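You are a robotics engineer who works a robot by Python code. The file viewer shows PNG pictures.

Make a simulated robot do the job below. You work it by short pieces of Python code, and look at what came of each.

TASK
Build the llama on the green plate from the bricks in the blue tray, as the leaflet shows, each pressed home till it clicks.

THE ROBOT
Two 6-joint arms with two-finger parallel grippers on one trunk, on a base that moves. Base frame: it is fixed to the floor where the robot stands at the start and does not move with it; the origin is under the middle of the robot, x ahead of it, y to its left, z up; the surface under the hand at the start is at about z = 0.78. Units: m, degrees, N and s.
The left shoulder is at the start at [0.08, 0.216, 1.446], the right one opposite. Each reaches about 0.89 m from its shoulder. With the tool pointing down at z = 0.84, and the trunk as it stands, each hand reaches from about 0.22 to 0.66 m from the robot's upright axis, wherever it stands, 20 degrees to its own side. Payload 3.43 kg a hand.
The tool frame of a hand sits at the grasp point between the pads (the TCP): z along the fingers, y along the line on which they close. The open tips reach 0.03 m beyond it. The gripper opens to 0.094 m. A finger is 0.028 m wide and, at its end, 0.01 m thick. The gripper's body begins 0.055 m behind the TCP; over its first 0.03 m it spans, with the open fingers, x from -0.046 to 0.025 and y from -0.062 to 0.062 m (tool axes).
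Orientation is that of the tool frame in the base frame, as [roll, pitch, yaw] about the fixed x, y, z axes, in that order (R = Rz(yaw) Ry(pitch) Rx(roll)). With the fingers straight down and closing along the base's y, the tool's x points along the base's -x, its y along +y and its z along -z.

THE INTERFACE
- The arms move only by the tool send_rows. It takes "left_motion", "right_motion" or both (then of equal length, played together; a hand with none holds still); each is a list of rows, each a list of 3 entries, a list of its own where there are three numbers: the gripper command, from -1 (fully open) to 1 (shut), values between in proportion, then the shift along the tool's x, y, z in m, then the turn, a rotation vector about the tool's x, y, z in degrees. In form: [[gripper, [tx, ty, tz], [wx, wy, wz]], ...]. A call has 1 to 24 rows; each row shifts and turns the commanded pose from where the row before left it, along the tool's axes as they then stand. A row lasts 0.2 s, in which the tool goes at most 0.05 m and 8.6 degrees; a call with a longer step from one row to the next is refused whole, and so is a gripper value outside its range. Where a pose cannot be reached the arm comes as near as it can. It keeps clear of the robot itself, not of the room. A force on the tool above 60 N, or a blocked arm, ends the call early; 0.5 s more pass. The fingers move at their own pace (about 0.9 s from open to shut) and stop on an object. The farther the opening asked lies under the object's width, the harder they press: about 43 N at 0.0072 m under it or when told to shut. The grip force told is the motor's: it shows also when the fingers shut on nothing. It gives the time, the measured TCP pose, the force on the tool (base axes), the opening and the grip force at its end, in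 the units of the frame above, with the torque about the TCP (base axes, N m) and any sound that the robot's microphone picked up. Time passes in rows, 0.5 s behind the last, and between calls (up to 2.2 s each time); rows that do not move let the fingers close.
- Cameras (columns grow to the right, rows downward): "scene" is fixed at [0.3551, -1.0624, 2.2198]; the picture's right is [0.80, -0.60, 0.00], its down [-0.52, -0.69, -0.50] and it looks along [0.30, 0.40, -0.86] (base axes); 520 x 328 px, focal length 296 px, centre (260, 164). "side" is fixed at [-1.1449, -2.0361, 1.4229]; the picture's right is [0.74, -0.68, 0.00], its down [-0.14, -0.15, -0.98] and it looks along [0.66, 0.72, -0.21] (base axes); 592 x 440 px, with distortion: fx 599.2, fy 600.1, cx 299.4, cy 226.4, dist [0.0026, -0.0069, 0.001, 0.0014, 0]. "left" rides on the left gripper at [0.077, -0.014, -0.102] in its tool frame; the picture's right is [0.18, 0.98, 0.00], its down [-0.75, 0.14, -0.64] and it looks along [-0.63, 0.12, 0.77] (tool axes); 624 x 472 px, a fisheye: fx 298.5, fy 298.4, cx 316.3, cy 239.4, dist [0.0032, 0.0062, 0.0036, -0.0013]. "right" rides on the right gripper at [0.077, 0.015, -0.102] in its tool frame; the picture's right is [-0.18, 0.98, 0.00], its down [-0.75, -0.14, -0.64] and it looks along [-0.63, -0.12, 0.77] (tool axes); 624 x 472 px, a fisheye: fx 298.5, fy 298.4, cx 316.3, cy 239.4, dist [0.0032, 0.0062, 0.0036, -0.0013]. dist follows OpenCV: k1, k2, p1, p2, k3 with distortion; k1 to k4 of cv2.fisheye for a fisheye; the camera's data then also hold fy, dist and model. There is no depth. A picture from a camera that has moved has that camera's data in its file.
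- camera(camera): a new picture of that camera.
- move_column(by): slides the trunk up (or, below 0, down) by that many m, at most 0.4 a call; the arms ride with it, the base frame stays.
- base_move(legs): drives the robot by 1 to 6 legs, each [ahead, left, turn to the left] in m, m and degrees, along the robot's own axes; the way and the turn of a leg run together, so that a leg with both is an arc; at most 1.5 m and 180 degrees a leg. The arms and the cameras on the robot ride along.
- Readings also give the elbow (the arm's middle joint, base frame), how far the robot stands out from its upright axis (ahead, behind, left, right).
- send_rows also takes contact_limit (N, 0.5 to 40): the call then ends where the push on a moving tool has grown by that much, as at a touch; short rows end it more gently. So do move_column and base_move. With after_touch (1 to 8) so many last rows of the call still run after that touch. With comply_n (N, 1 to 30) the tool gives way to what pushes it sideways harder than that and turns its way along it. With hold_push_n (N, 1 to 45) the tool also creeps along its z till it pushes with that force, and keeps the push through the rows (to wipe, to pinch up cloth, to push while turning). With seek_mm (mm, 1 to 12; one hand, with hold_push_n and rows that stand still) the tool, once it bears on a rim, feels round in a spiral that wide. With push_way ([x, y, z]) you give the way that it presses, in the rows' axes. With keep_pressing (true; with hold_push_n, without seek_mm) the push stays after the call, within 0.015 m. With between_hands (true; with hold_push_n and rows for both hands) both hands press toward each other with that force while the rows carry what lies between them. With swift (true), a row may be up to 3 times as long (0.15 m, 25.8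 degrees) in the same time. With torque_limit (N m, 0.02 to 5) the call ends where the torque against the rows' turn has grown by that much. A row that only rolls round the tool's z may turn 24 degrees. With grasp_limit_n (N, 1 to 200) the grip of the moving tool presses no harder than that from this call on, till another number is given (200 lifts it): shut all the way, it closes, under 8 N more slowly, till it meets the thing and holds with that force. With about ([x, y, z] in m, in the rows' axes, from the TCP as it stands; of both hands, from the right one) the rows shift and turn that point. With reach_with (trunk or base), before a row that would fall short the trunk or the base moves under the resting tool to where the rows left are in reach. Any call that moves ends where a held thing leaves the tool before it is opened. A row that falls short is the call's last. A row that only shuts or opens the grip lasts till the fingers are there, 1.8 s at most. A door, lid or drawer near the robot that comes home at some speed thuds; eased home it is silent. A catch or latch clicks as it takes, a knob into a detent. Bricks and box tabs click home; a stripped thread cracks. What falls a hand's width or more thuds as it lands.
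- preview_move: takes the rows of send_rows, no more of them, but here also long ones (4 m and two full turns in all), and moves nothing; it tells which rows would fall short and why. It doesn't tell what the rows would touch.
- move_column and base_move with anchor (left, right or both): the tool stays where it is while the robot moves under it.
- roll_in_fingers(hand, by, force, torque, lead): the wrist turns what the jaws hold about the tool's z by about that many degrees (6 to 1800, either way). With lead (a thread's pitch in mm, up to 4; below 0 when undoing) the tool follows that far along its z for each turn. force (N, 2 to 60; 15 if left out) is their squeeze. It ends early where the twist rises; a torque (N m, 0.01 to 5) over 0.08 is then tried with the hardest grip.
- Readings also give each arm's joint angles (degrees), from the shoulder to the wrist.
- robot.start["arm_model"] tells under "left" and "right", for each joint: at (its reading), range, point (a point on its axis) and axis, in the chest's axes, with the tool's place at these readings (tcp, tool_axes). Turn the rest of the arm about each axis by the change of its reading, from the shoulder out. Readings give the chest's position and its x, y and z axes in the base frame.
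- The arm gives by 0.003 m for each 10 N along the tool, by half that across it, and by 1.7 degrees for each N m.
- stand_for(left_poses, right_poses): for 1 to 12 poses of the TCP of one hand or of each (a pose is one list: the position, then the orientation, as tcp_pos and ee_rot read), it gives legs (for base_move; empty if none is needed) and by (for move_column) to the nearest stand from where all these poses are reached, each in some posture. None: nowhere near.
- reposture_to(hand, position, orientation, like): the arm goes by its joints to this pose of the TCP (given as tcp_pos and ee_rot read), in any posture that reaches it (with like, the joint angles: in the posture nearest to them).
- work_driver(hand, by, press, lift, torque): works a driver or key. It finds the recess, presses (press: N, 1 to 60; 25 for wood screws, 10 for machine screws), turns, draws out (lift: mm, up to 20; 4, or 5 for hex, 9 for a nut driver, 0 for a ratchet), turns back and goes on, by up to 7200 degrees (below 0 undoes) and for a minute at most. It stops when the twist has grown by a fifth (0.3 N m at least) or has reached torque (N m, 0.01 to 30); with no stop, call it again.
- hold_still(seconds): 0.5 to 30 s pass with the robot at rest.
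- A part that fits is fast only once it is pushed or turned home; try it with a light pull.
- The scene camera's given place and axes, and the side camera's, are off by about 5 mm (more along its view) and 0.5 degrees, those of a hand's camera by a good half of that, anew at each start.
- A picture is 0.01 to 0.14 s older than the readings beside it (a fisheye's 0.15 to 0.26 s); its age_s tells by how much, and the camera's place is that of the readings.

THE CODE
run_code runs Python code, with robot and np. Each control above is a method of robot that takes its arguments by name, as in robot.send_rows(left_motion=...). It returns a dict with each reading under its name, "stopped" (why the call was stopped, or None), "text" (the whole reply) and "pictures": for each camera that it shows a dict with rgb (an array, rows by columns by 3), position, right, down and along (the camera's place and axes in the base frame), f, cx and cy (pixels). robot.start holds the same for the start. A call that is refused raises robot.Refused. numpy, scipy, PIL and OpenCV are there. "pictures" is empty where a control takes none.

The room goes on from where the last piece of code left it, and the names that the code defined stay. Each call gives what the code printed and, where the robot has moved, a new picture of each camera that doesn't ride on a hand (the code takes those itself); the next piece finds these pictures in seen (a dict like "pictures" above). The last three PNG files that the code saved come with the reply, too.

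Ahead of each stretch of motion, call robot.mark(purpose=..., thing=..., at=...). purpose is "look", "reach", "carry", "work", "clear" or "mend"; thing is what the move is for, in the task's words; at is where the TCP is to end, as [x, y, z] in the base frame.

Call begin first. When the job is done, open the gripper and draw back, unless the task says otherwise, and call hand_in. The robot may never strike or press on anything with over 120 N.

Request:
begin()

```text
The code runs in /workdir/runs/start0.
t: 0.0
left_tcp_pos: [0.4598, -0.0397, 0.9959]
left_ee_rot: [-179.9, 0.1, -180.0]
left_wrist_force: [0.4, 0.1, -0.4]
left_wrist_torque: [0.04, 0.0, 0.01]
left_width: 0.0941
left_grasp_force: 0.0
left_joint angles: [-34.0, 18.4, 0.0, 94.0, 0.0, -112.3, 34.0]
left_elbow: [0.2018, 0.1313, 1.1154]
right_tcp_pos: [0.3451, -0.5245, 0.9926]
right_ee_rot: [-179.9, 0.1, 180.0]
right_wrist_force: [0.3, 0.7, 0.1]
right_wrist_torque: [0.0, 0.03, 0.0]
right_width: 0.0941
right_grasp_force: 0.1
right_joint angles: [49.3, 10.7, 0.0, 104.6, 0.0, -115.2, -49.3]
right_elbow: [0.1462, -0.2939, 1.0997]
trunk travel left (down, up): [-0.777, 0.063]
robot x, y, heading: [-0.0009, 0.0008, 0.1]
stands out: [0.512, 0.333, 0.313, 0.587]
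chest position: [0.0002, 0.0004, 1.4456]
chest axes: [[1.0, 0.0, -0.0002], [0.0, 1.0, 0.0001], [0.0002, -0.0001, 1.0]]
at 0 s; pictures: scene, side
```

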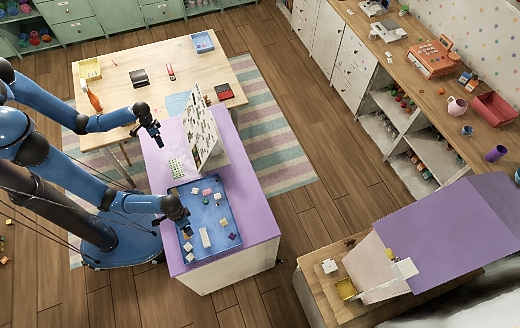

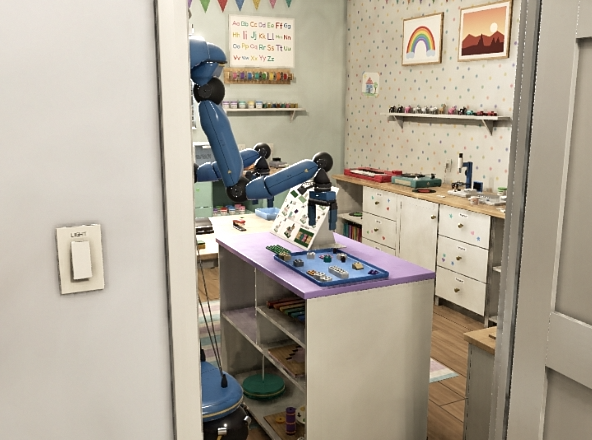

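```python
from PIL import Image
import cv2
print(robot.start.keys())
def save(rgb,name,s=1):
    im=Image.fromarray(np.asarray(rgb).astype(np.uint8))
    if s!=1: im=im.resize((int(im.width*s),int(im.height*s)),Image.LANCZOS)
    im.save(name)
L=robot.camera(camera='left'); R=robot.camera(camera='right')
print(L['text']); print(L['pictures']['left'].keys())
pl0=L['pictures']['left']; pr0=R['pictures']['right']
for p in (pl0,pr0): print({k:v for k,v in p.items() if k!='rgb'})
save(pl0['rgb'],'l.png',2); save(pr0['rgb'],'r.png',2)
sc=robot.start['pictures']['scene']
save(sc['rgb'][70:290,110:300],'sc.png',5)
print(robot.start['arm_model'])
```

```text
dict_keys(['stopped', 'text', 't', 'left_tcp_pos', 'left_ee_rot', 'left_wrist_force', 'left_wrist_torque', 'left_width', 'left_grasp_force', 'left_joint angles', 'left_elbow', 'right_tcp_pos', 'right_ee_rot', 'right_wrist_force', 'right_wrist_torque', 'right_width', 'right_grasp_force', 'right_joint angles', 'right_elbow', 'trunk travel left (down, up)', 'robot x, y, heading', 'stands out', 'chest position', 'chest axes', 'pictures', 'arm_model'])
taken
dict_keys(['position', 'right', 'down', 'along', 'f', 'cx', 'cy', 'fy', 'dist', 'model', 'age_s', 'rgb'])
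{'position': array([ 0.3826, -0.0542,  1.0964]), 'right': array([-1.836e-01,  9.830e-01,  3.000e-04]), 'down': array([0.7533, 0.1404, 0.6425]), 'along': array([ 0.6315,  0.1182, -0.7663]), 'f': 298.5, 'cx': 316.3, 'cy': 239.4, 'fy': 298.4, 'dist': array([ 0.0032,  0.0062,  0.0036, -0.0013]), 'model': 'fisheye', 'age_s': 0.202}
{'position': array([ 0.2681, -0.5101,  1.0974]), 'right': array([ 0.1841,  0.9829, -0.0037]), 'down': array([ 0.7532, -0.1387,  0.643 ]), 'along': array([ 0.6315, -0.1211, -0.7659]), 'f': 298.5, 'cx': 316.3, 'cy': 239.4, 'fy': 298.4, 'dist': array([ 0.0032,  0.0062,  0.0036, -0.0013]), 'model': 'fisheye', 'age_s': 0.206}
{'left': {'at': [-34.0, 18.36, 0.0, 93.95, 0.0, -112.31, 33.99], 'range': [[-107.0, 107.0], [-66.0, 124.0], [0.0, 0.0], [2.0, 147.0], [-164.0, 164.0], [-115.0, 115.0], [-172.0, 172.0]], 'point': [[0.0797, 0.2158, 0.1021], [0.0797, 0.2158, 0.0002], [0.1081, 0.1966, -0.103], [0.2036, 0.1323, -0.3321], [0.2932, 0.0719, -0.3277], [0.4588, -0.0398, -0.2457], [0.4588, -0.0398, -0.3157]], 'axis': [[-0.0002, 0.0001, 1.0], [-0.5591, -0.8291, 0.0], [0.0, 0.0, 0.0], [-0.5591, -0.8291, 0.0], [-0.7669, 0.5172, -0.3799], [-0.5591, -0.8291, -0.0001], [-0.0002, 0.0001, 1.0]], 'slides': [False, False, False, False, False, False, False], 'tcp': [0.4588, -0.0398, -0.4507], 'tool_axes': [[-1.0, 0.0, -0.0002], [0.0, 1.0, -0.0001], [0.0002, -0.0001, -1.0]]}, 'right': {'at': [49.35, 10.69, 0.0, 104.63, 0.0, -115.17, -49.35], 'range': [[-107.0, 107.0], [-66.0, 124.0], [0.0, 0.0], [2.0, 147.0], [-164.0, 164.0], [-115.0, 115.0], [-172.0, 172.0]], 'point': [[0.0797, -0.2154, 0.1021], [0.0797, -0.2155, 0.0003], [0.0929, -0.2308, -0.1066], [0.1473, -0.2941, -0.349], [0.2174, -0.3758, -0.339], [0.3446, -0.5239, -0.2466], [0.3447, -0.524, -0.3166]], 'axis': [[0.0002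, -0.0001, -1.0], [-0.7587, -0.6515, -0.0001], [0.0, 0.0, 0.0], [-0.7587, -0.6515, -0.0001], [0.5888, -0.6857, 0.4279], [-0.7587, -0.6514, 0.0], [0.0019, -0.0022, -1.0]], 'slides': [False, False, False, False, False, False, False], 'tcp': [0.345, -0.5243, -0.4516], 'tool_axes': [[-1.0, 0.0, -0.0019], [0.0, 1.0, -0.0022], [0.0019, -0.0022, -1.0]]}}
at 0 s; pictures: l.png, r.png, sc.png
```

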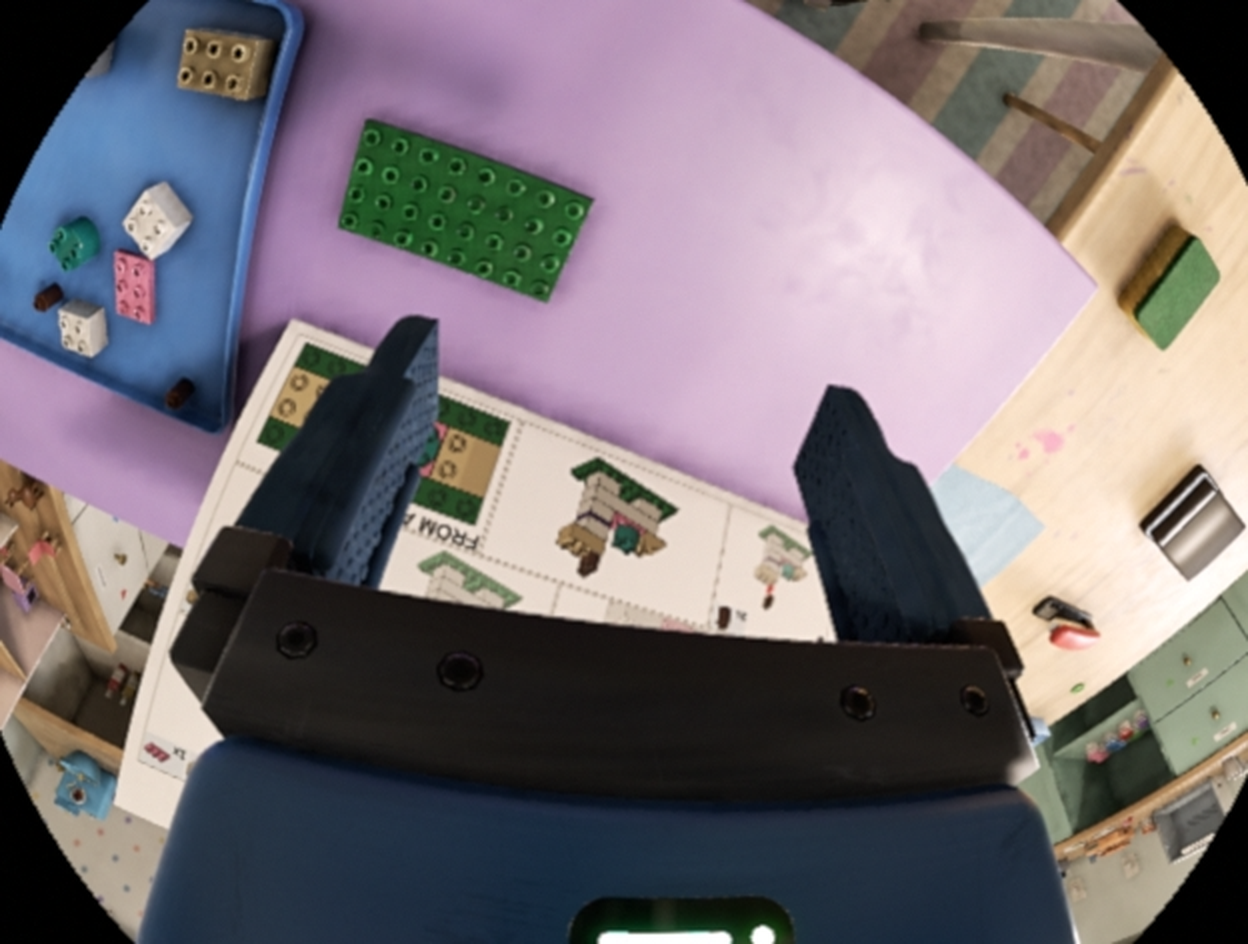

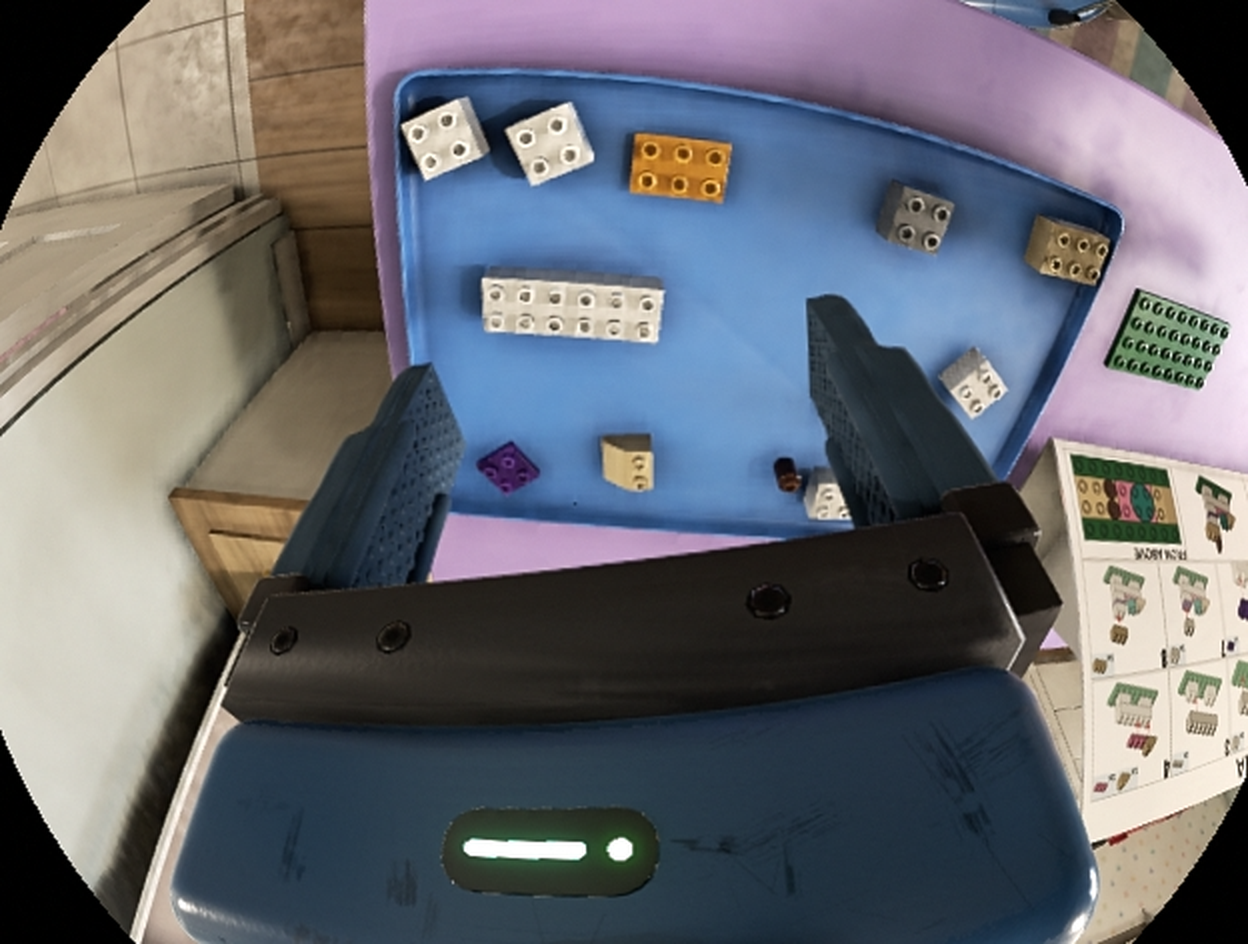

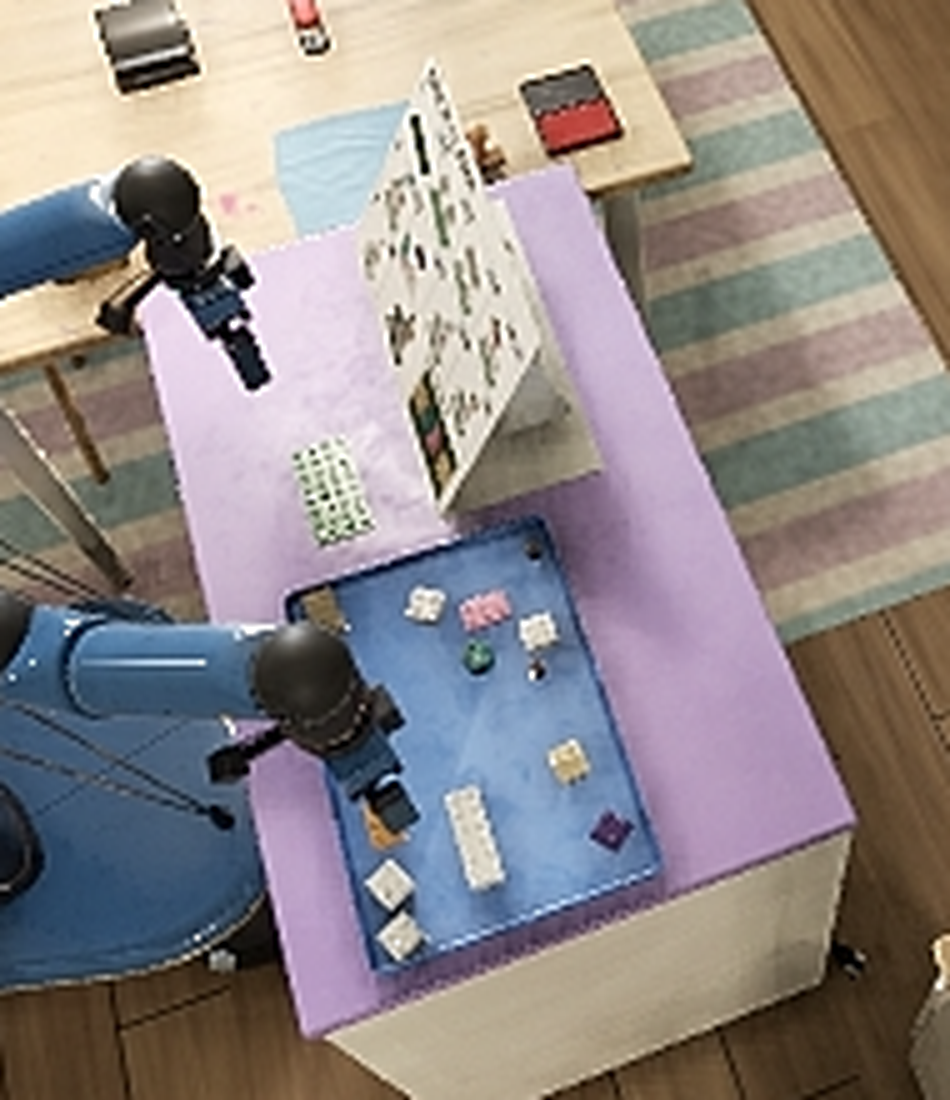

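```python
from scipy.spatial.transform import Rotation as Rot
from scipy.optimize import least_squares
np.set_printoptions(precision=4,suppress=True)
def camR(p): return np.stack([p['right'],p['down'],p['along']],1)
def proj(p,P):
    P=np.asarray(P,float); sh=P.shape[:-1]
    c=(P.reshape(-1,3)-p['position'])@camR(p)
    fx=p['f']; fy=p.get('fy',fx)
    if p.get('model')=='fisheye':
        r=np.hypot(c[:,0],c[:,1]); th=np.arctan2(r,c[:,2]); k=p['dist']
        td=th*(1+k[0]*th**2+k[1]*th**4+k[2]*th**6+k[3]*th**8)
        s=td/np.maximum(r,1e-12)
        uv=np.stack([fx*c[:,0]*s+p['cx'],fy*c[:,1]*s+p['cy']],1)
    else:
        uv=np.stack([fx*c[:,0]/c[:,2]+p['cx'],fy*c[:,1]/c[:,2]+p['cy']],1)
    return uv.reshape(sh+(2,))
def ray(p,uv):
    uv=np.atleast_2d(np.asarray(uv,float)); fx=p['f']; fy=p.get('fy',fx)
    x=(uv[:,0]-p['cx'])/fx; y=(uv[:,1]-p['cy'])/fy
    if p.get('model')=='fisheye':
        td=np.hypot(x,y); th=td.copy(); k=p['dist']
        for i in range(20): th=td/(1+k[0]*th**2+k[1]*th**4+k[2]*th**6+k[3]*th**8)
        s=np.sin(th)/np.maximum(td,1e-12); c=np.stack([x*s,y*s,np.cos(th)],1)
    else:
        c=np.stack([x,y,np.ones_like(x)],1); c/=np.linalg.norm(c,axis=1)[:,None]
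    return c@camR(p).T
def onz(p,uv,z):
    d=ray(p,uv); t=(z-p['position'][2])/d[:,2]
    return p['position']+d*t[:,None]
def tri(obs):
    A=np.zeros((3,3)); b=np.zeros(3)
    for p,uv in obs:
        d=ray(p,uv)[0]; M=np.eye(3)-np.outer(d,d); A+=M; b+=M@p['position']
    X=np.linalg.solve(A,b)
    return X,[proj(p,X)-np.array(uv) for p,uv in obs]
def h(u,v,s=2): return ((u+.5)/s-.5,(v+.5)/s-.5)
def plane_view(p,o,ex,ey,w,hh,res):
    # o top-left; ex right; ey down
    U,V=np.meshgrid(np.arange(int(w/res))*res,np.arange(int(hh/res))*res)
    P=np.array(o)+U[...,None]*np.array(ex)+V[...,None]*np.array(ey)
    uv=proj(p,P).astype(np.float32)
    return cv2.remap(np.asarray(p['rgb']).astype(np.uint8),uv[...,0],uv[...,1],cv2.INTER_CUBIC)
# plate corners
for a,b in [((366,119),(1137,289)),((593,198),(1231,322)),((548,301),(1201,390)),((339,227),(1107,362))]:
    print(tri([(pl0,h(*a)),(pr0,h(*b))]))
print('leaflet corner',tri([(pl0,h(292,320)),(pr0,h(1053,438))]))
scn=lambda u,v:((u+.5)/5-.5+110,(v+.5)/5-.5+70)
print('leaflet top right',tri([(pl0,h(115,803)),(pr0,h(1085,843)),(sc,scn(538,345))]))
print('bot left',onz(sc,scn(355,235),0.78), onz(sc,scn(443,515),0.78))
print(onz(sc,scn(433,60),1.02))
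```

```text
(array([ 0.4234, -0.1864,  0.7838]), [array([ 0.7601, -1.8975]), array([-0.3277,  1.4751])])
(array([ 0.4542, -0.0606,  0.7846]), [array([ 1.0888, -2.3171]), array([-0.4246,  1.5637])])
(array([ 0.5159, -0.0762,  0.7882]), [array([ 0.7993, -1.8543]), array([-0.237 ,  1.2913])])
(array([ 0.4835, -0.2005,  0.7852]), [array([ 1.2806, -3.5016]), array([-0.3759,  2.803 ])])
leaflet corner (array([ 0.5461, -0.2365,  0.7867]), [array([ 0.9071, -2.5212]), array([-0.1602,  2.1382])])
leaflet top right (array([ 0.6884, -0.2759,  1.047 ]), [array([ 0.4509, -3.8949]), array([-0.7975,  2.2382]), array([-0.3438, -0.4615])])
bot left [[0.6734 0.1763 0.78  ]] [[ 0.555  -0.2305  0.78  ]]
[[0.814  0.1372 1.02  ]]
at 0 s; pictures: none, as the robot has not moved
```

```python
from scipy.spatial.transform import Slerp
ST={'last':robot.start}
GR={'left':-1.0,'right':-1.0}
def pose(hand,r=None):
    r=r or ST['last']
    return np.array(r[hand+'_tcp_pos'],float),Rot.from_euler('xyz',r[hand+'_ee_rot'],degrees=True).as_matrix()
CT={}
for hd,p in (('left',pl0),('right',pr0)):
    P,Rm=pose(hd); CT[hd]=(Rm.T@(p['position']-P),Rm.T@camR(p))
print(CT)
def rows_from(P0,R0,poses,grips):
    rows=[];P,Rm=P0,R0
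    for (Q,S),g in zip(poses,grips):
        rows.append([float(g),[float(x) for x in Rm.T@(Q-P)],[float(x) for x in np.degrees(Rot.from_matrix(Rm.T@S).as_rotvec())]])
        P,Rm=Q,S
    return rows
def line(P0,R0,P1,R1,step=0.04,astep=7.5,n=None):
    ang=np.degrees(Rot.from_matrix(R0.T@R1).magnitude())
    n=n or max(1,int(np.ceil(max(np.linalg.norm(P1-P0)/step,ang/astep))))
    s=Slerp([0,1],Rot.from_matrix([R0,R1]))
    return [(P0+(P1-P0)*i/n,s(i/n).as_matrix()) for i in range(1,n+1)]
def brief(r,hand):
    print('t',r['t'],'stop:',r['stopped'],'pos',r[hand+'_tcp_pos'],'rot',r[hand+'_ee_rot'],'F',r[hand+'_wrist_force'],'T',r[hand+'_wrist_torque'],'w',r[hand+'_width'],'gf',r[hand+'_grasp_force'])
Lbr=np.array([0.546,-0.2365,0.787]); Lleft=np.array([0.25,0.968,0]); Lup=np.array([0.968*.5,-0.25*.5,.866]); Ln=np.cross(Lup,Lleft)
Lc=Lbr+0.21*Lleft+0.14*Lup; print(Lc,Ln)
def cam_pose(hand,C,target,rightdir,upang):
    d=target-C; d/=np.linalg.norm(d); rt=rightdir-d*(d@rightdir); rt/=np.linalg.norm(rt); dn=np.cross(d,rt)
    a=np.radians(upang); al=np.cos(a)*d+np.sin(a)*dn; dn2=np.cross(al,rt)
    Rc=np.stack([rt,dn2,al],1); Rm=Rc@CT[hand][1].T
    Rm=Rot.from_matrix(Rm).as_matrix()
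    return C-Rm@CT[hand][0],Rm
P1,R1=cam_pose('left',Lc+0.27*Ln,Lc,Lleft,19)
print(P1,Rot.from_matrix(R1).as_euler('xyz',degrees=True),(P1-Lc)@Ln)
P0,R0=pose('left'); ps=line(P0,R0,P1,R1)
rows=rows_from(P0,R0,ps,[-1]*len(ps))
print(robot.preview_move(left_motion=rows)['text'])
```

```text
{'left': (array([ 0.077 , -0.0147, -0.1006]), array([[ 0.1836, -0.7544, -0.6302],
       [ 0.983 ,  0.1393,  0.1195],
       [-0.0023, -0.6414,  0.7672]])), 'right': (array([ 0.0768,  0.0142, -0.105 ]), array([[-0.1841, -0.7543, -0.6302],
       [ 0.9829, -0.1398, -0.1198],
       [ 0.0023, -0.6414,  0.7672]]))}
[ 0.6663 -0.0507  0.9082] [-0.8383  0.2165  0.4998]
[ 0.5603 -0.0233  1.0146] [171.6438  38.345  151.983 ] 0.14790634967314178
every row is in reach
at 0 s; pictures: scene, side
```

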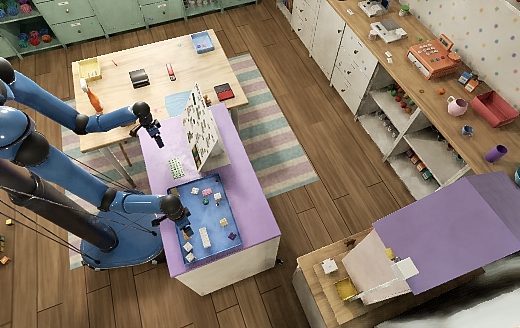

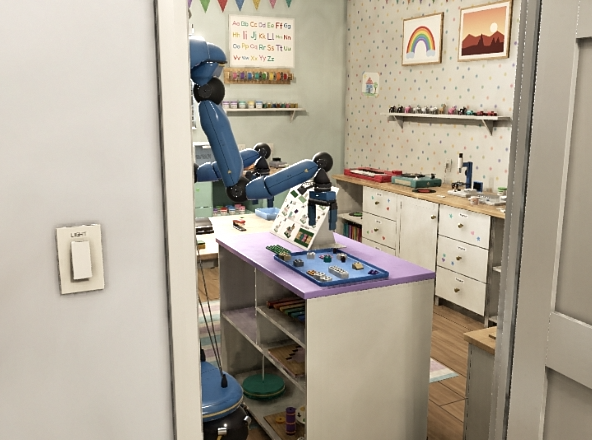

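```python
robot.mark(purpose='look',thing='leaflet',at=[float(x) for x in P1])
r=robot.send_rows(left_motion=rows); ST['last']=r; print(r['text'])
PICS=[]
def snap(hand,n=1):
    ps=[robot.camera(camera=hand)['pictures'][hand] for i in range(n)]
    p=dict(ps[-1]); p['rgb']=np.mean([q['rgb'].astype(float) for q in ps],0).round().astype(np.uint8)
    if hand in ('left','right'):
        p['tcp'],p['R']=pose(hand)
    p['hand']=hand; PICS.append(p); return p
pl1=snap('left',4)
print(pl1['R'].T@(pl1['position']-pl1['tcp']),pl1['R'].T@camR(pl1))
save(pl1['rgb'][::-1,::-1],'l.png',2)
save(plane_view(pl1,Lbr+0.44*Lleft+0.31*Lup,-Lleft,-Lup,0.46,0.33,0.0003),'lf.png')
```

```text
t: 1.9
left_tcp_pos: [0.559, -0.0226, 1.0125]
left_ee_rot: [171.6, 38.3, 152.1]
left_wrist_force: [0.4, -0.3, 0.3]
left_wrist_torque: [0.02, 0.02, -0.01]
left_width: 0.0941
left_grasp_force: 0.0
left_joint angles: [-30.1, 10.0, 0.0, 100.7, -10.1, -72.9, 4.7]
left_elbow: [0.1635, 0.1661, 1.0939]
right_tcp_pos: [0.3453, -0.5245, 0.9923]
right_ee_rot: [-179.9, 0.1, 180.0]
right_wrist_force: [0.2, 0.2, -0.4]
right_wrist_torque: [-0.04, -0.01, 0.0]
right_width: 0.0941
right_grasp_force: 0.1
right_joint angles: [49.3, 10.7, 0.0, 104.5, 0.0, -115.1, -49.3]
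right_elbow: [0.1496, -0.2946, 1.1005]
left joints allow a turn about the tool's z of: [170.0, -160.0]
trunk travel left (down, up): [-0.777, 0.063]
robot x, y, heading: [-0.0009, 0.0008, 0.1]
stands out: [0.609, 0.333, 0.311, 0.587]
chest position: [0.0002, 0.0006, 1.4456]
chest axes: [[1.0, 0.0, -0.0002], [0.0, 1.0, 0.0], [0.0002, 0.0, 1.0]]
[ 0.0764 -0.0149 -0.1013] [[ 0.1847 -0.7534 -0.6311]
 [ 0.9828  0.1423  0.1177]
 [ 0.0012 -0.6419  0.7668]]
at 2 s; pictures: scene, side, l.png, lf.png
```

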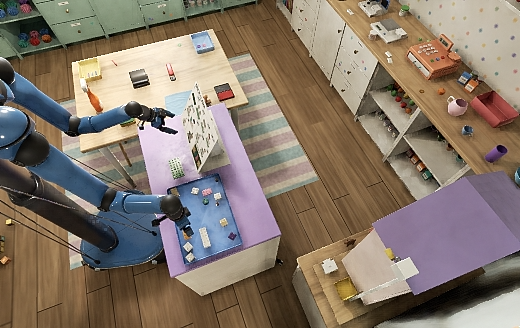

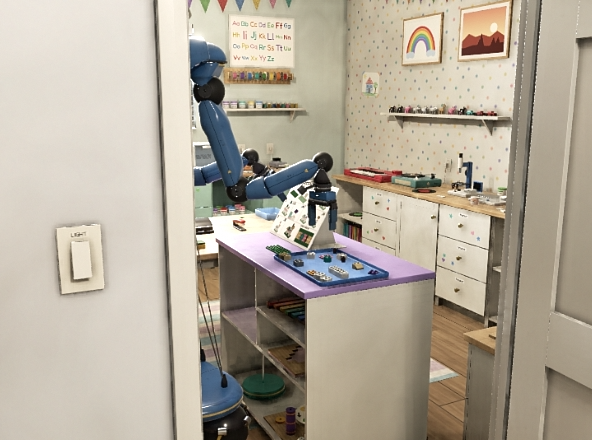

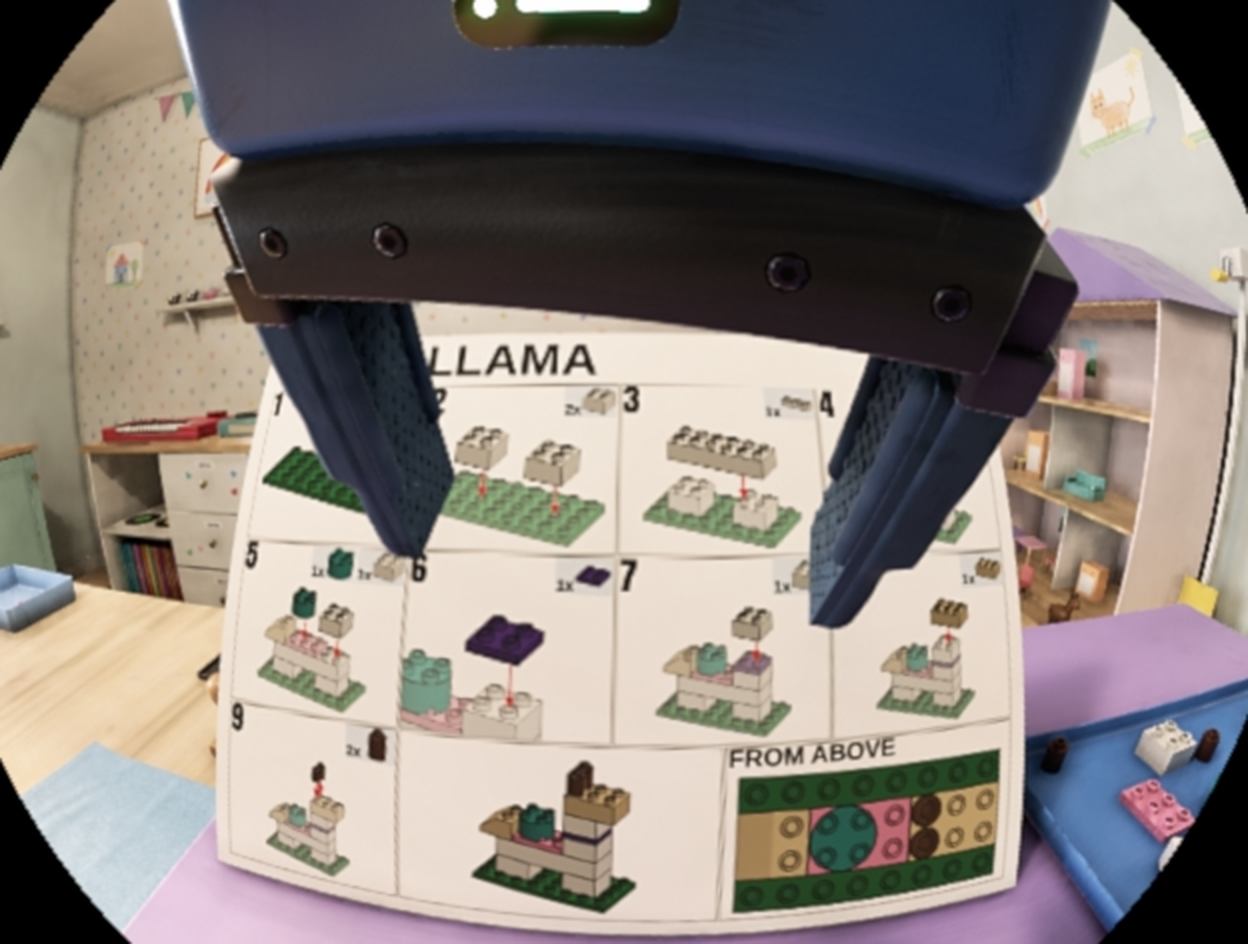

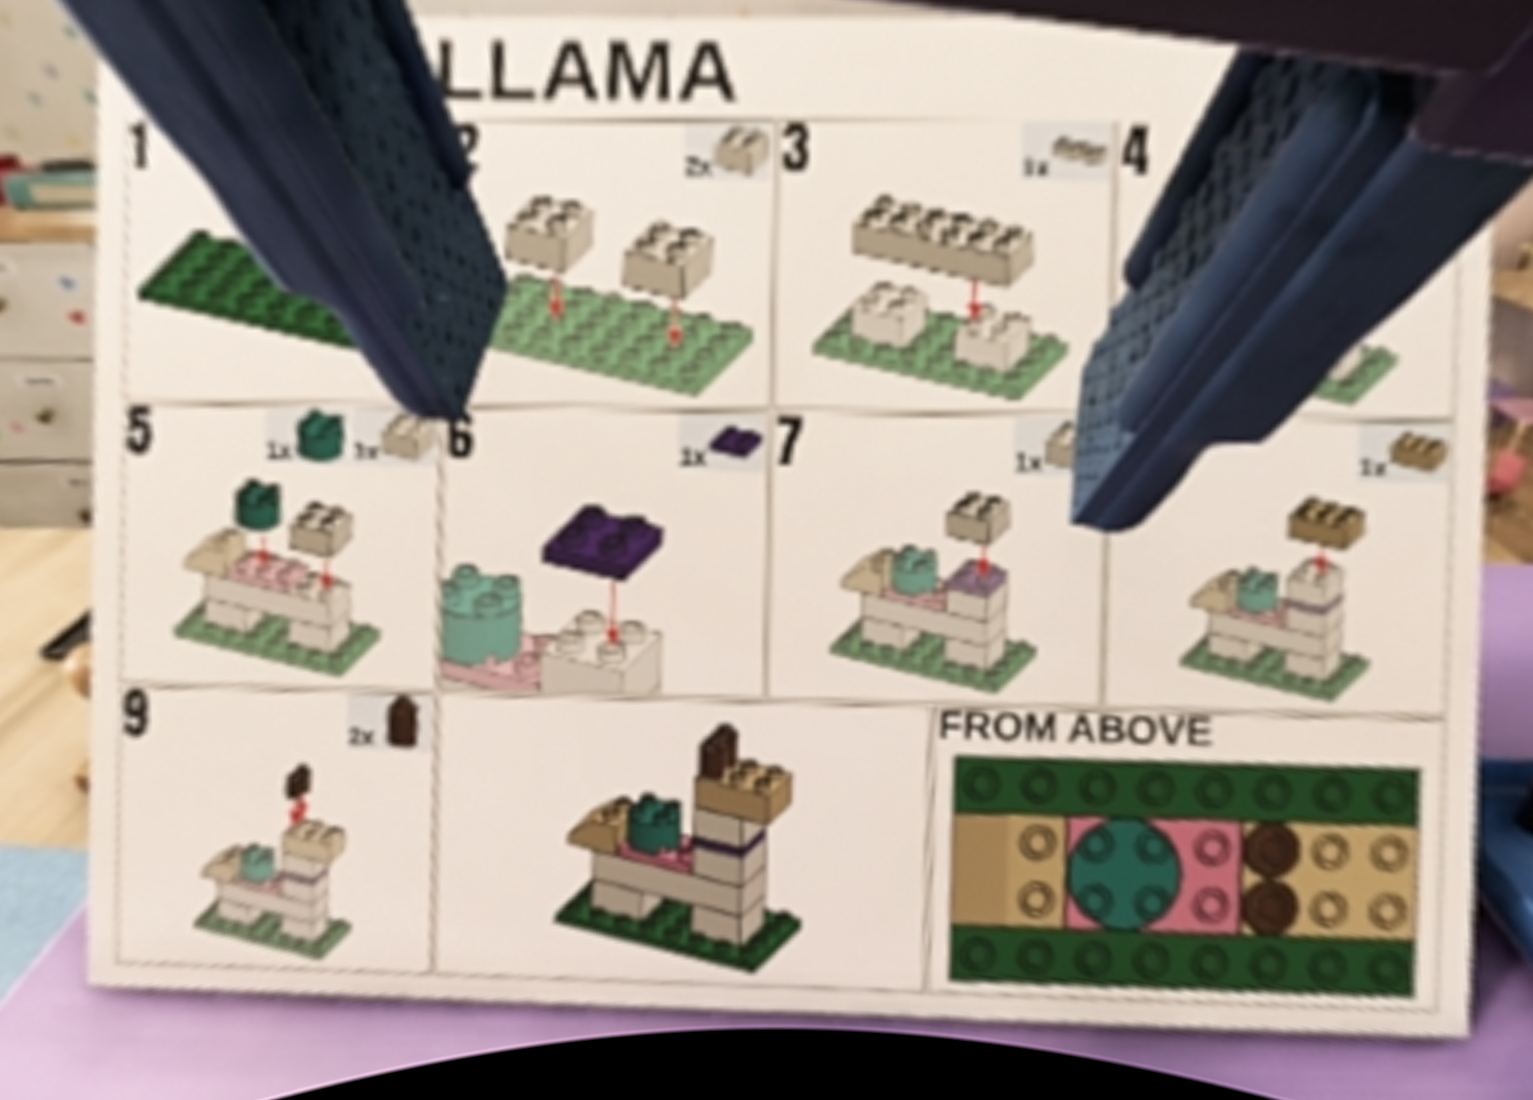

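```python
pl1=snap('left',8); pr1=snap('right',8)
O=Lbr+0.44*Lleft+0.31*Lup
def sharp(a,s=3,k=1.0):
    b=cv2.GaussianBlur(a,(0,0),s); return np.clip(a.astype(float)*(1+k)-k*b.astype(float),0,255).astype(np.uint8)
def panel(p,u0,v0,u1,v1,res=0.00013):
    return sharp(plane_view(p,O-u0*0.0003*Lleft-v0*0.0003*Lup,-Lleft,-Lup,(u1-u0)*0.0003,(v1-v0)*0.0003,res),7,0.8)
save(panel(pl1,480,110,1130,420),'a.png')
save(panel(pl1,520,700,1450,1010,0.00018),'b.png')
save(panel(pr1,760,90,1490,720,0.0002),'c.png')
```

```text
at 2 s; pictures: a.png, b.png, c.png
```

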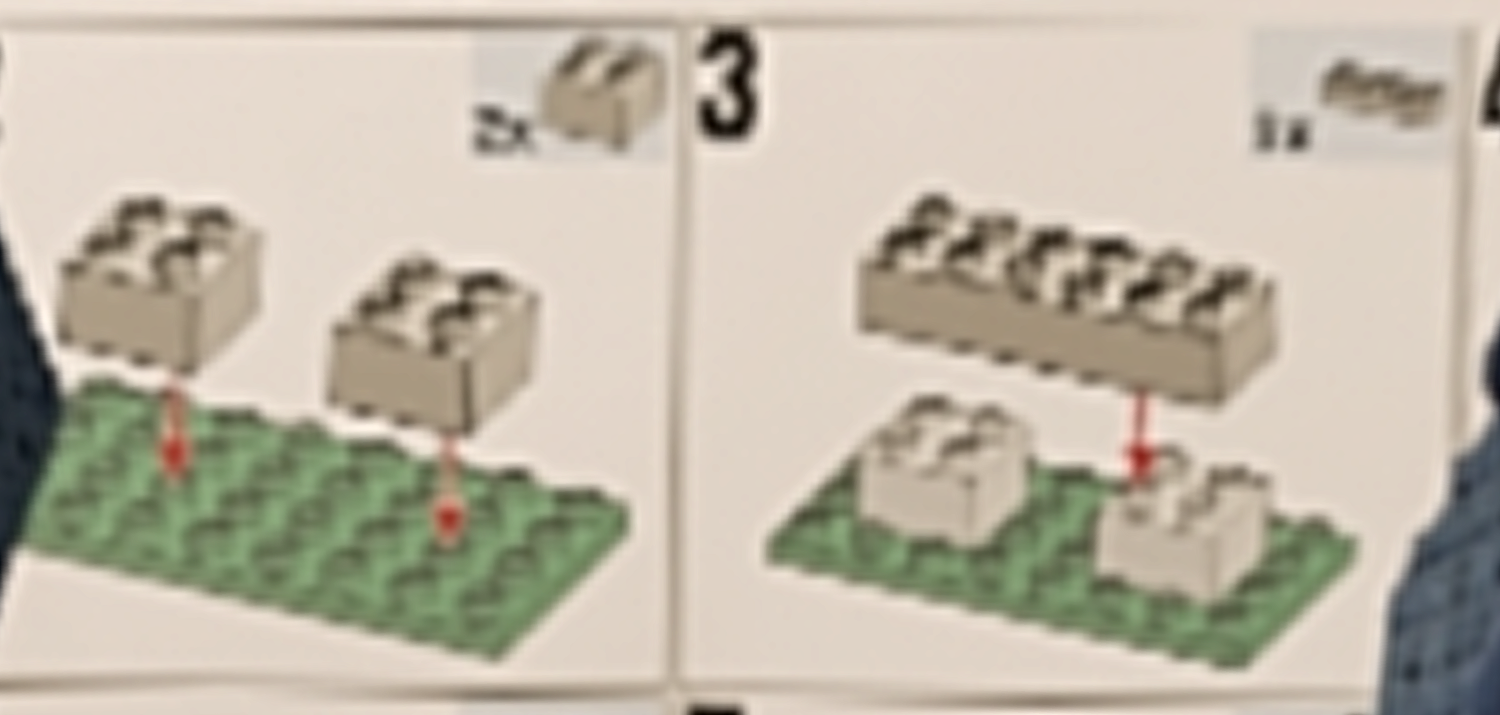

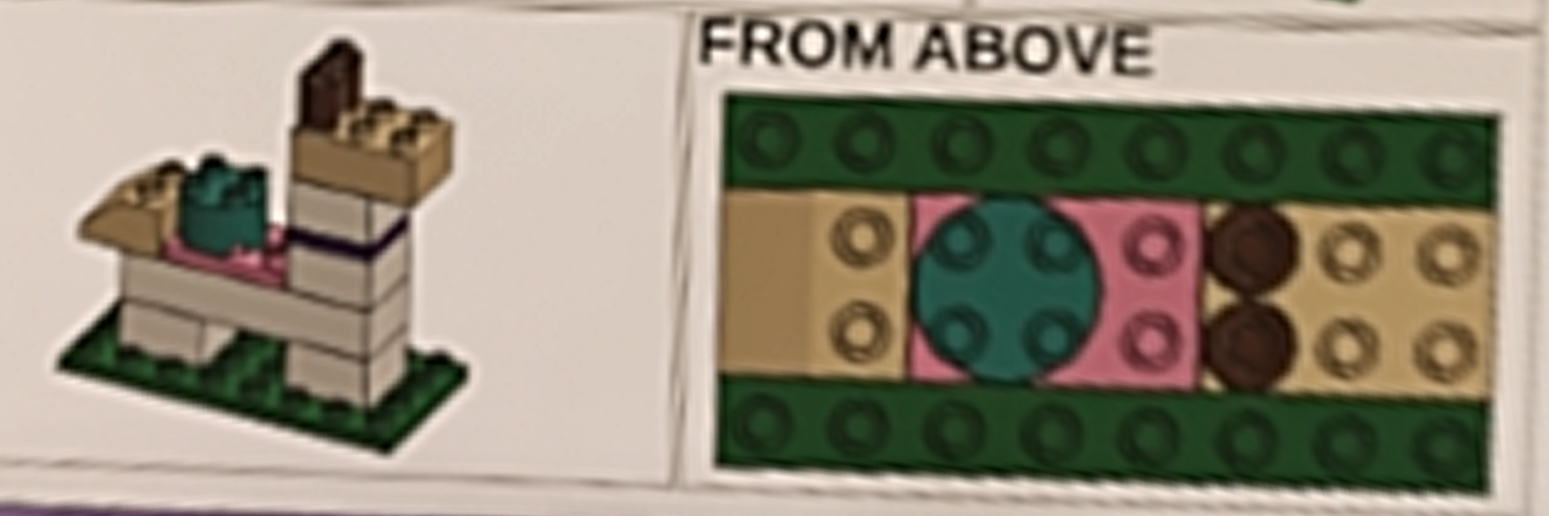

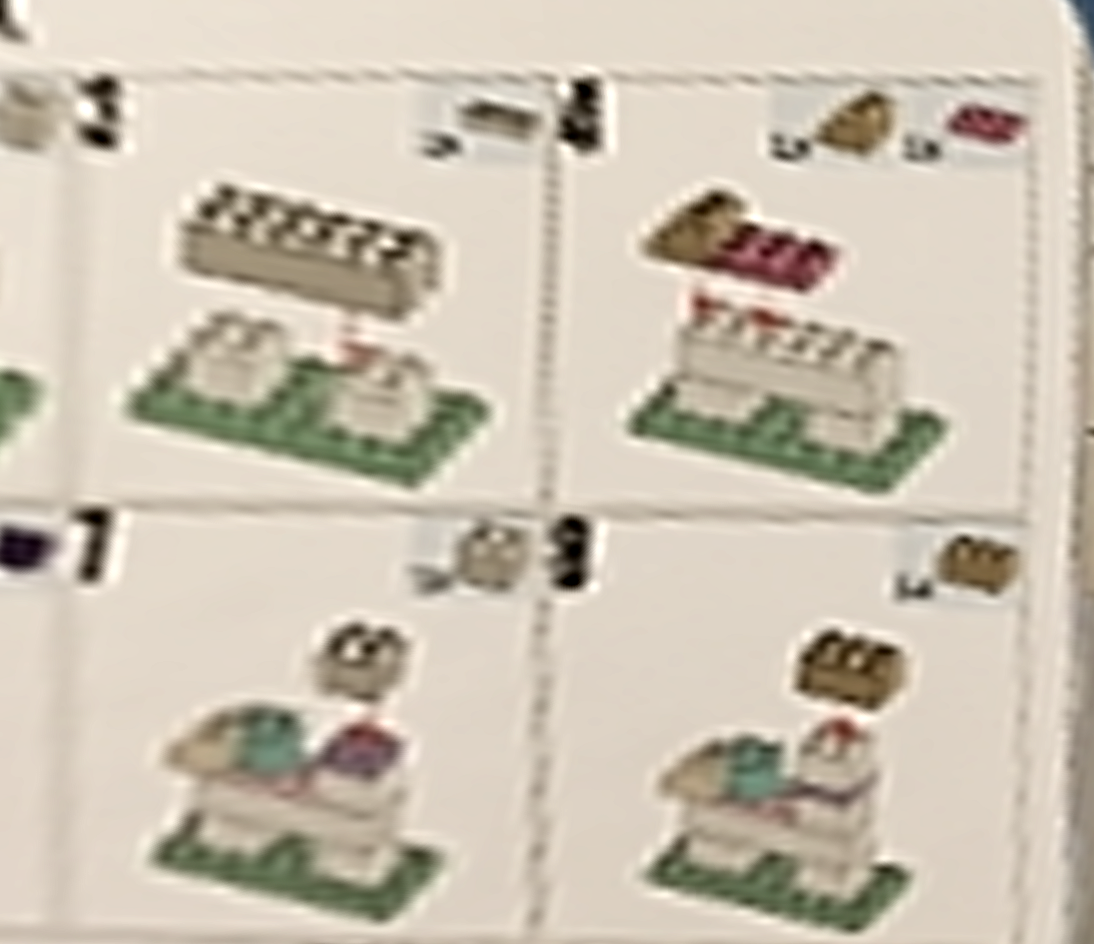

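```python
from PIL import ImageDraw
def top(p,z,x0,x1,y0,y1,res=0.0004,grid=0.05):
    a=plane_view(p,[x1,y1,z],[0,-1,0],[-1,0,0],y1-y0,x1-x0,res)
    im=Image.fromarray(a); d=ImageDraw.Draw(im)
    if grid:
        for x in np.arange(np.ceil(x0/grid)*grid,x1,grid):
            d.text((2,(x1-x)/res),'%.2f'%x,fill=(255,255,0))
            for y in np.arange(np.ceil(y0/grid)*grid,y1,grid):
                u,v=(y1-y)/res,(x1-x)/res; d.line([u-4,v,u+4,v],fill=(255,255,0)); d.line([u,v-4,u,v+4],fill=(255,255,0))
        for y in np.arange(np.ceil(y0/grid)*grid,y1,grid): d.text(((y1-y)/res,2),'%.2f'%y,fill=(255,255,0))
    return np.array(im)
save(top(pr1,0.803,0.2,0.66,-0.72,-0.17),'a.png')
save(top(pl0,0.803,0.3,0.70,-0.45,0.0),'b.png')
save(pr1['rgb'][20:280,180:624],'c.png',3.4)
```

```text
at 2 s; pictures: a.png, b.png, c.png
```

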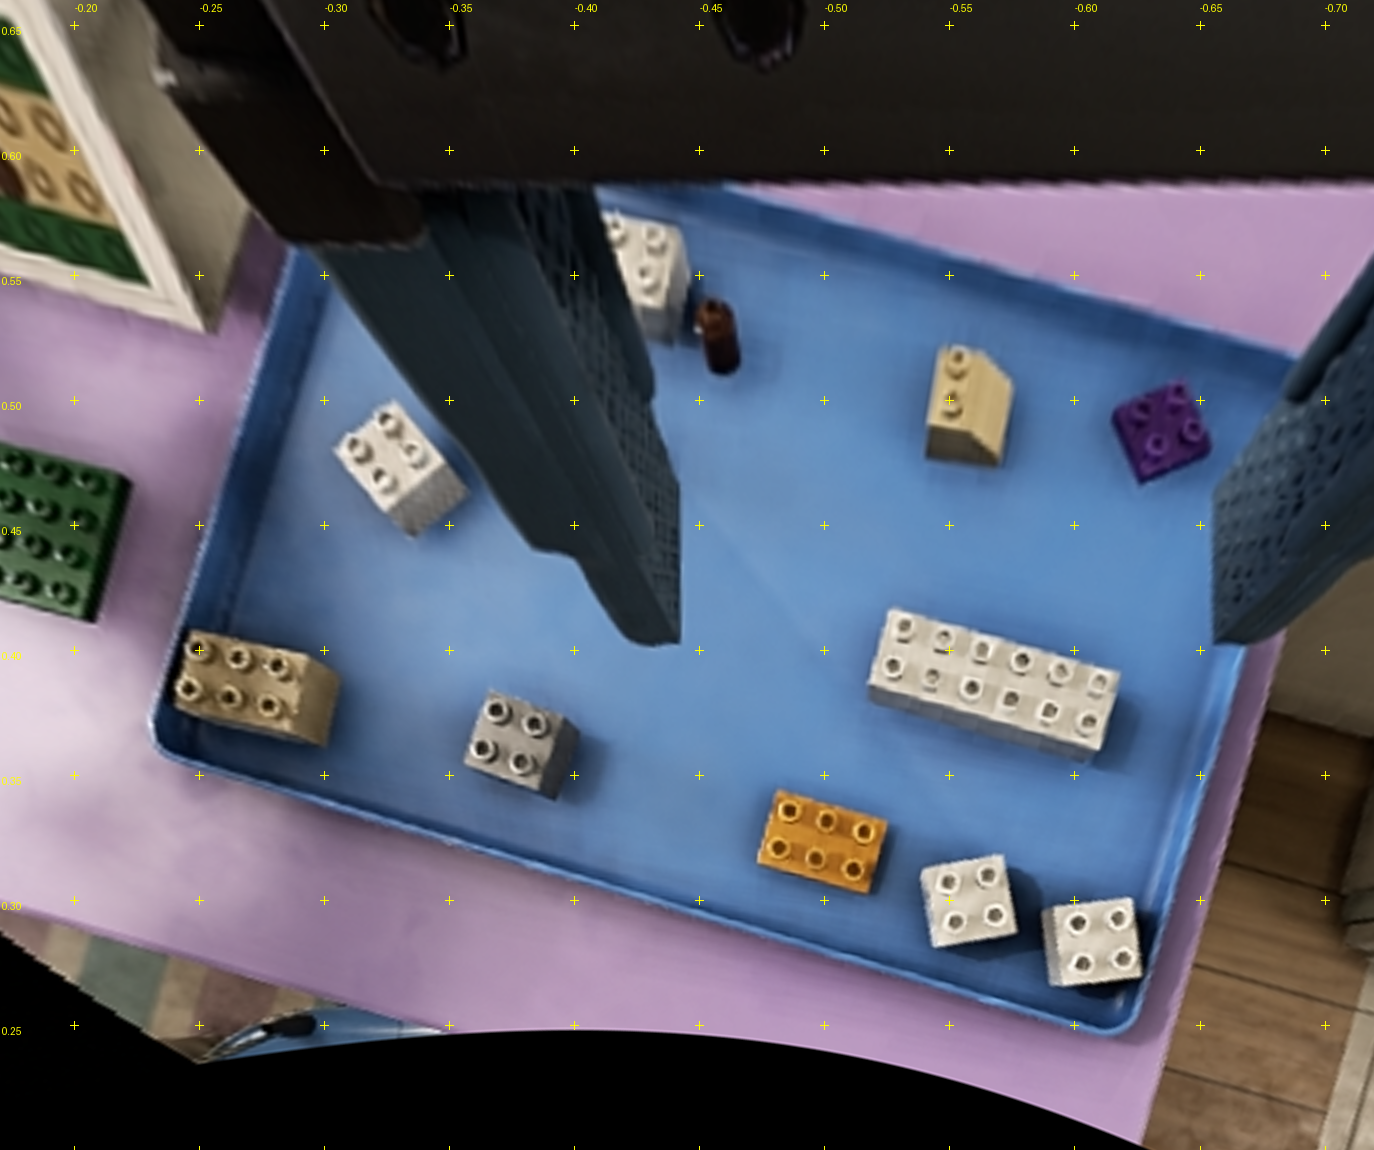

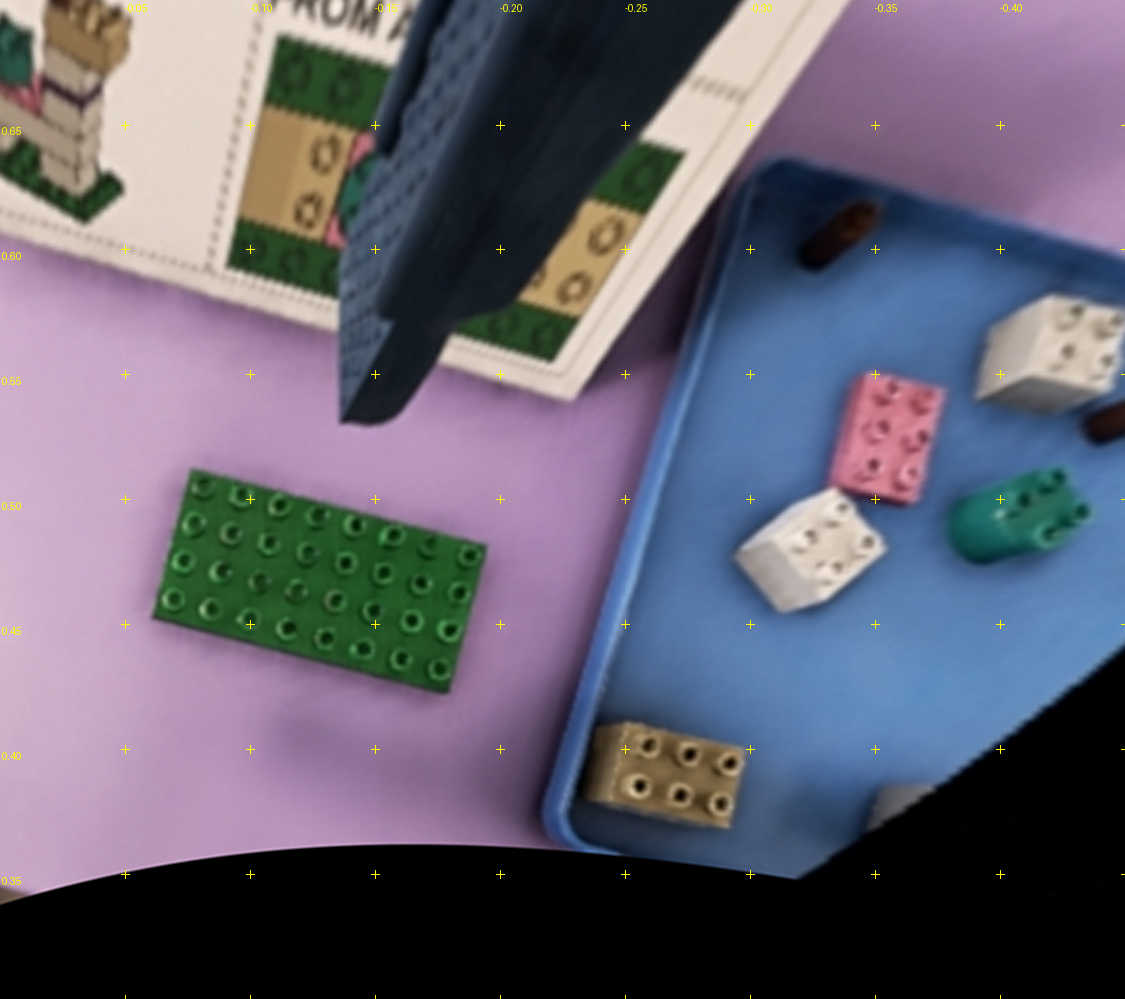

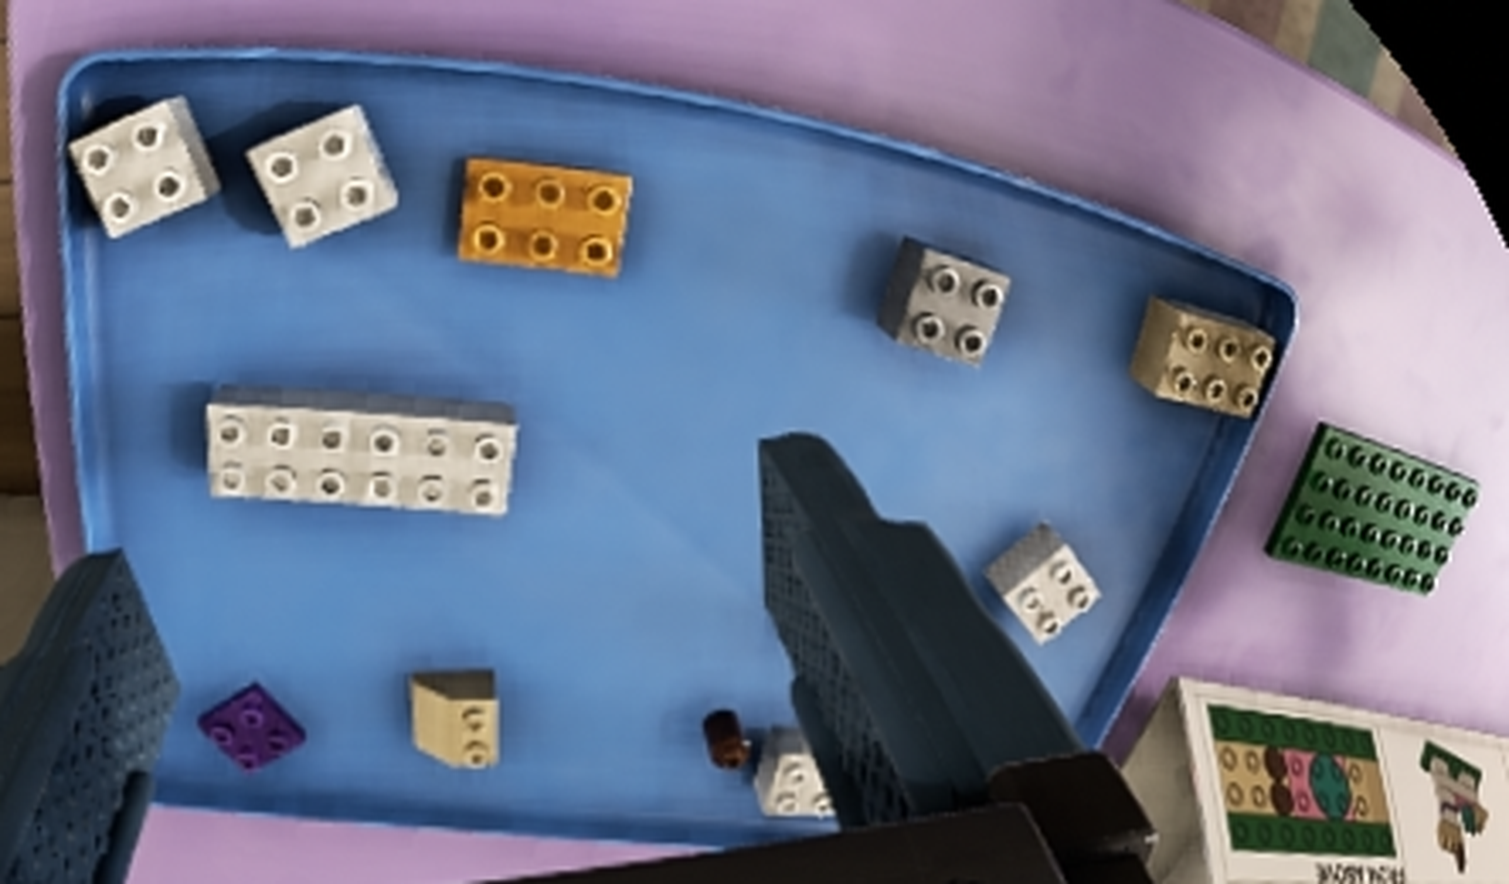

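```python
print(pr0['position'],pr1['position'],camR(pr0)-camR(pr1))
print(pr1['R'].T@(pr1['position']-pr1['tcp']),pr1['R'].T@camR(pr1))
print(pl1['position'],Lc+0.27*Ln)
ims=[]
for p in (pr1,pl1):
  Rm=p['R']; T=p['position']-Rm@np.array([0.077,0.0145 if p['hand']=='right' else -0.0145,-0.102])
  for s in (1,-1):
    a=plane_view(p,T+Rm@np.array([-0.03,s*0.047,-0.05]),Rm[:,0],Rm[:,2],0.06,0.10,0.00015)
    a=np.clip(255*(a/255.)**0.6,0,255).astype(np.uint8)
    im=Image.fromarray(a); d=ImageDraw.Draw(im)
    for x in (-0.014,0,0.014):
        for z in (-0.03,0,0.01,0.02,0.03):
            u,v=(x+0.03)/0.00015,(z+0.05)/0.00015; d.line([u-4,v,u+4,v],fill=(255,255,0)); d.line([u,v-4,u,v+4],fill=(255,255,0))
    ims.append(np.array(im))
save(np.hstack(ims),'a.png')
save(pr1['rgb'][130:310,120:260],'b.png',6)
save(pr1['rgb'][130:310,380:540],'c.png',6)
```

```text
[ 0.2681 -0.5101  1.0974] [ 0.2683 -0.5101  1.0971] [[ 0.     -0.0002  0.0002]
 [ 0.      0.      0.    ]
 [-0.0001  0.0001  0.0001]]
[ 0.0768  0.0142 -0.105 ] [[-0.1841 -0.7545 -0.63  ]
 [ 0.9829 -0.1398 -0.1198]
 [ 0.0022 -0.6413  0.7673]]
[0.4385 0.0078 1.0421] [0.4399 0.0077 1.0432]
at 2 s; pictures: a.png, b.png, c.png
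```

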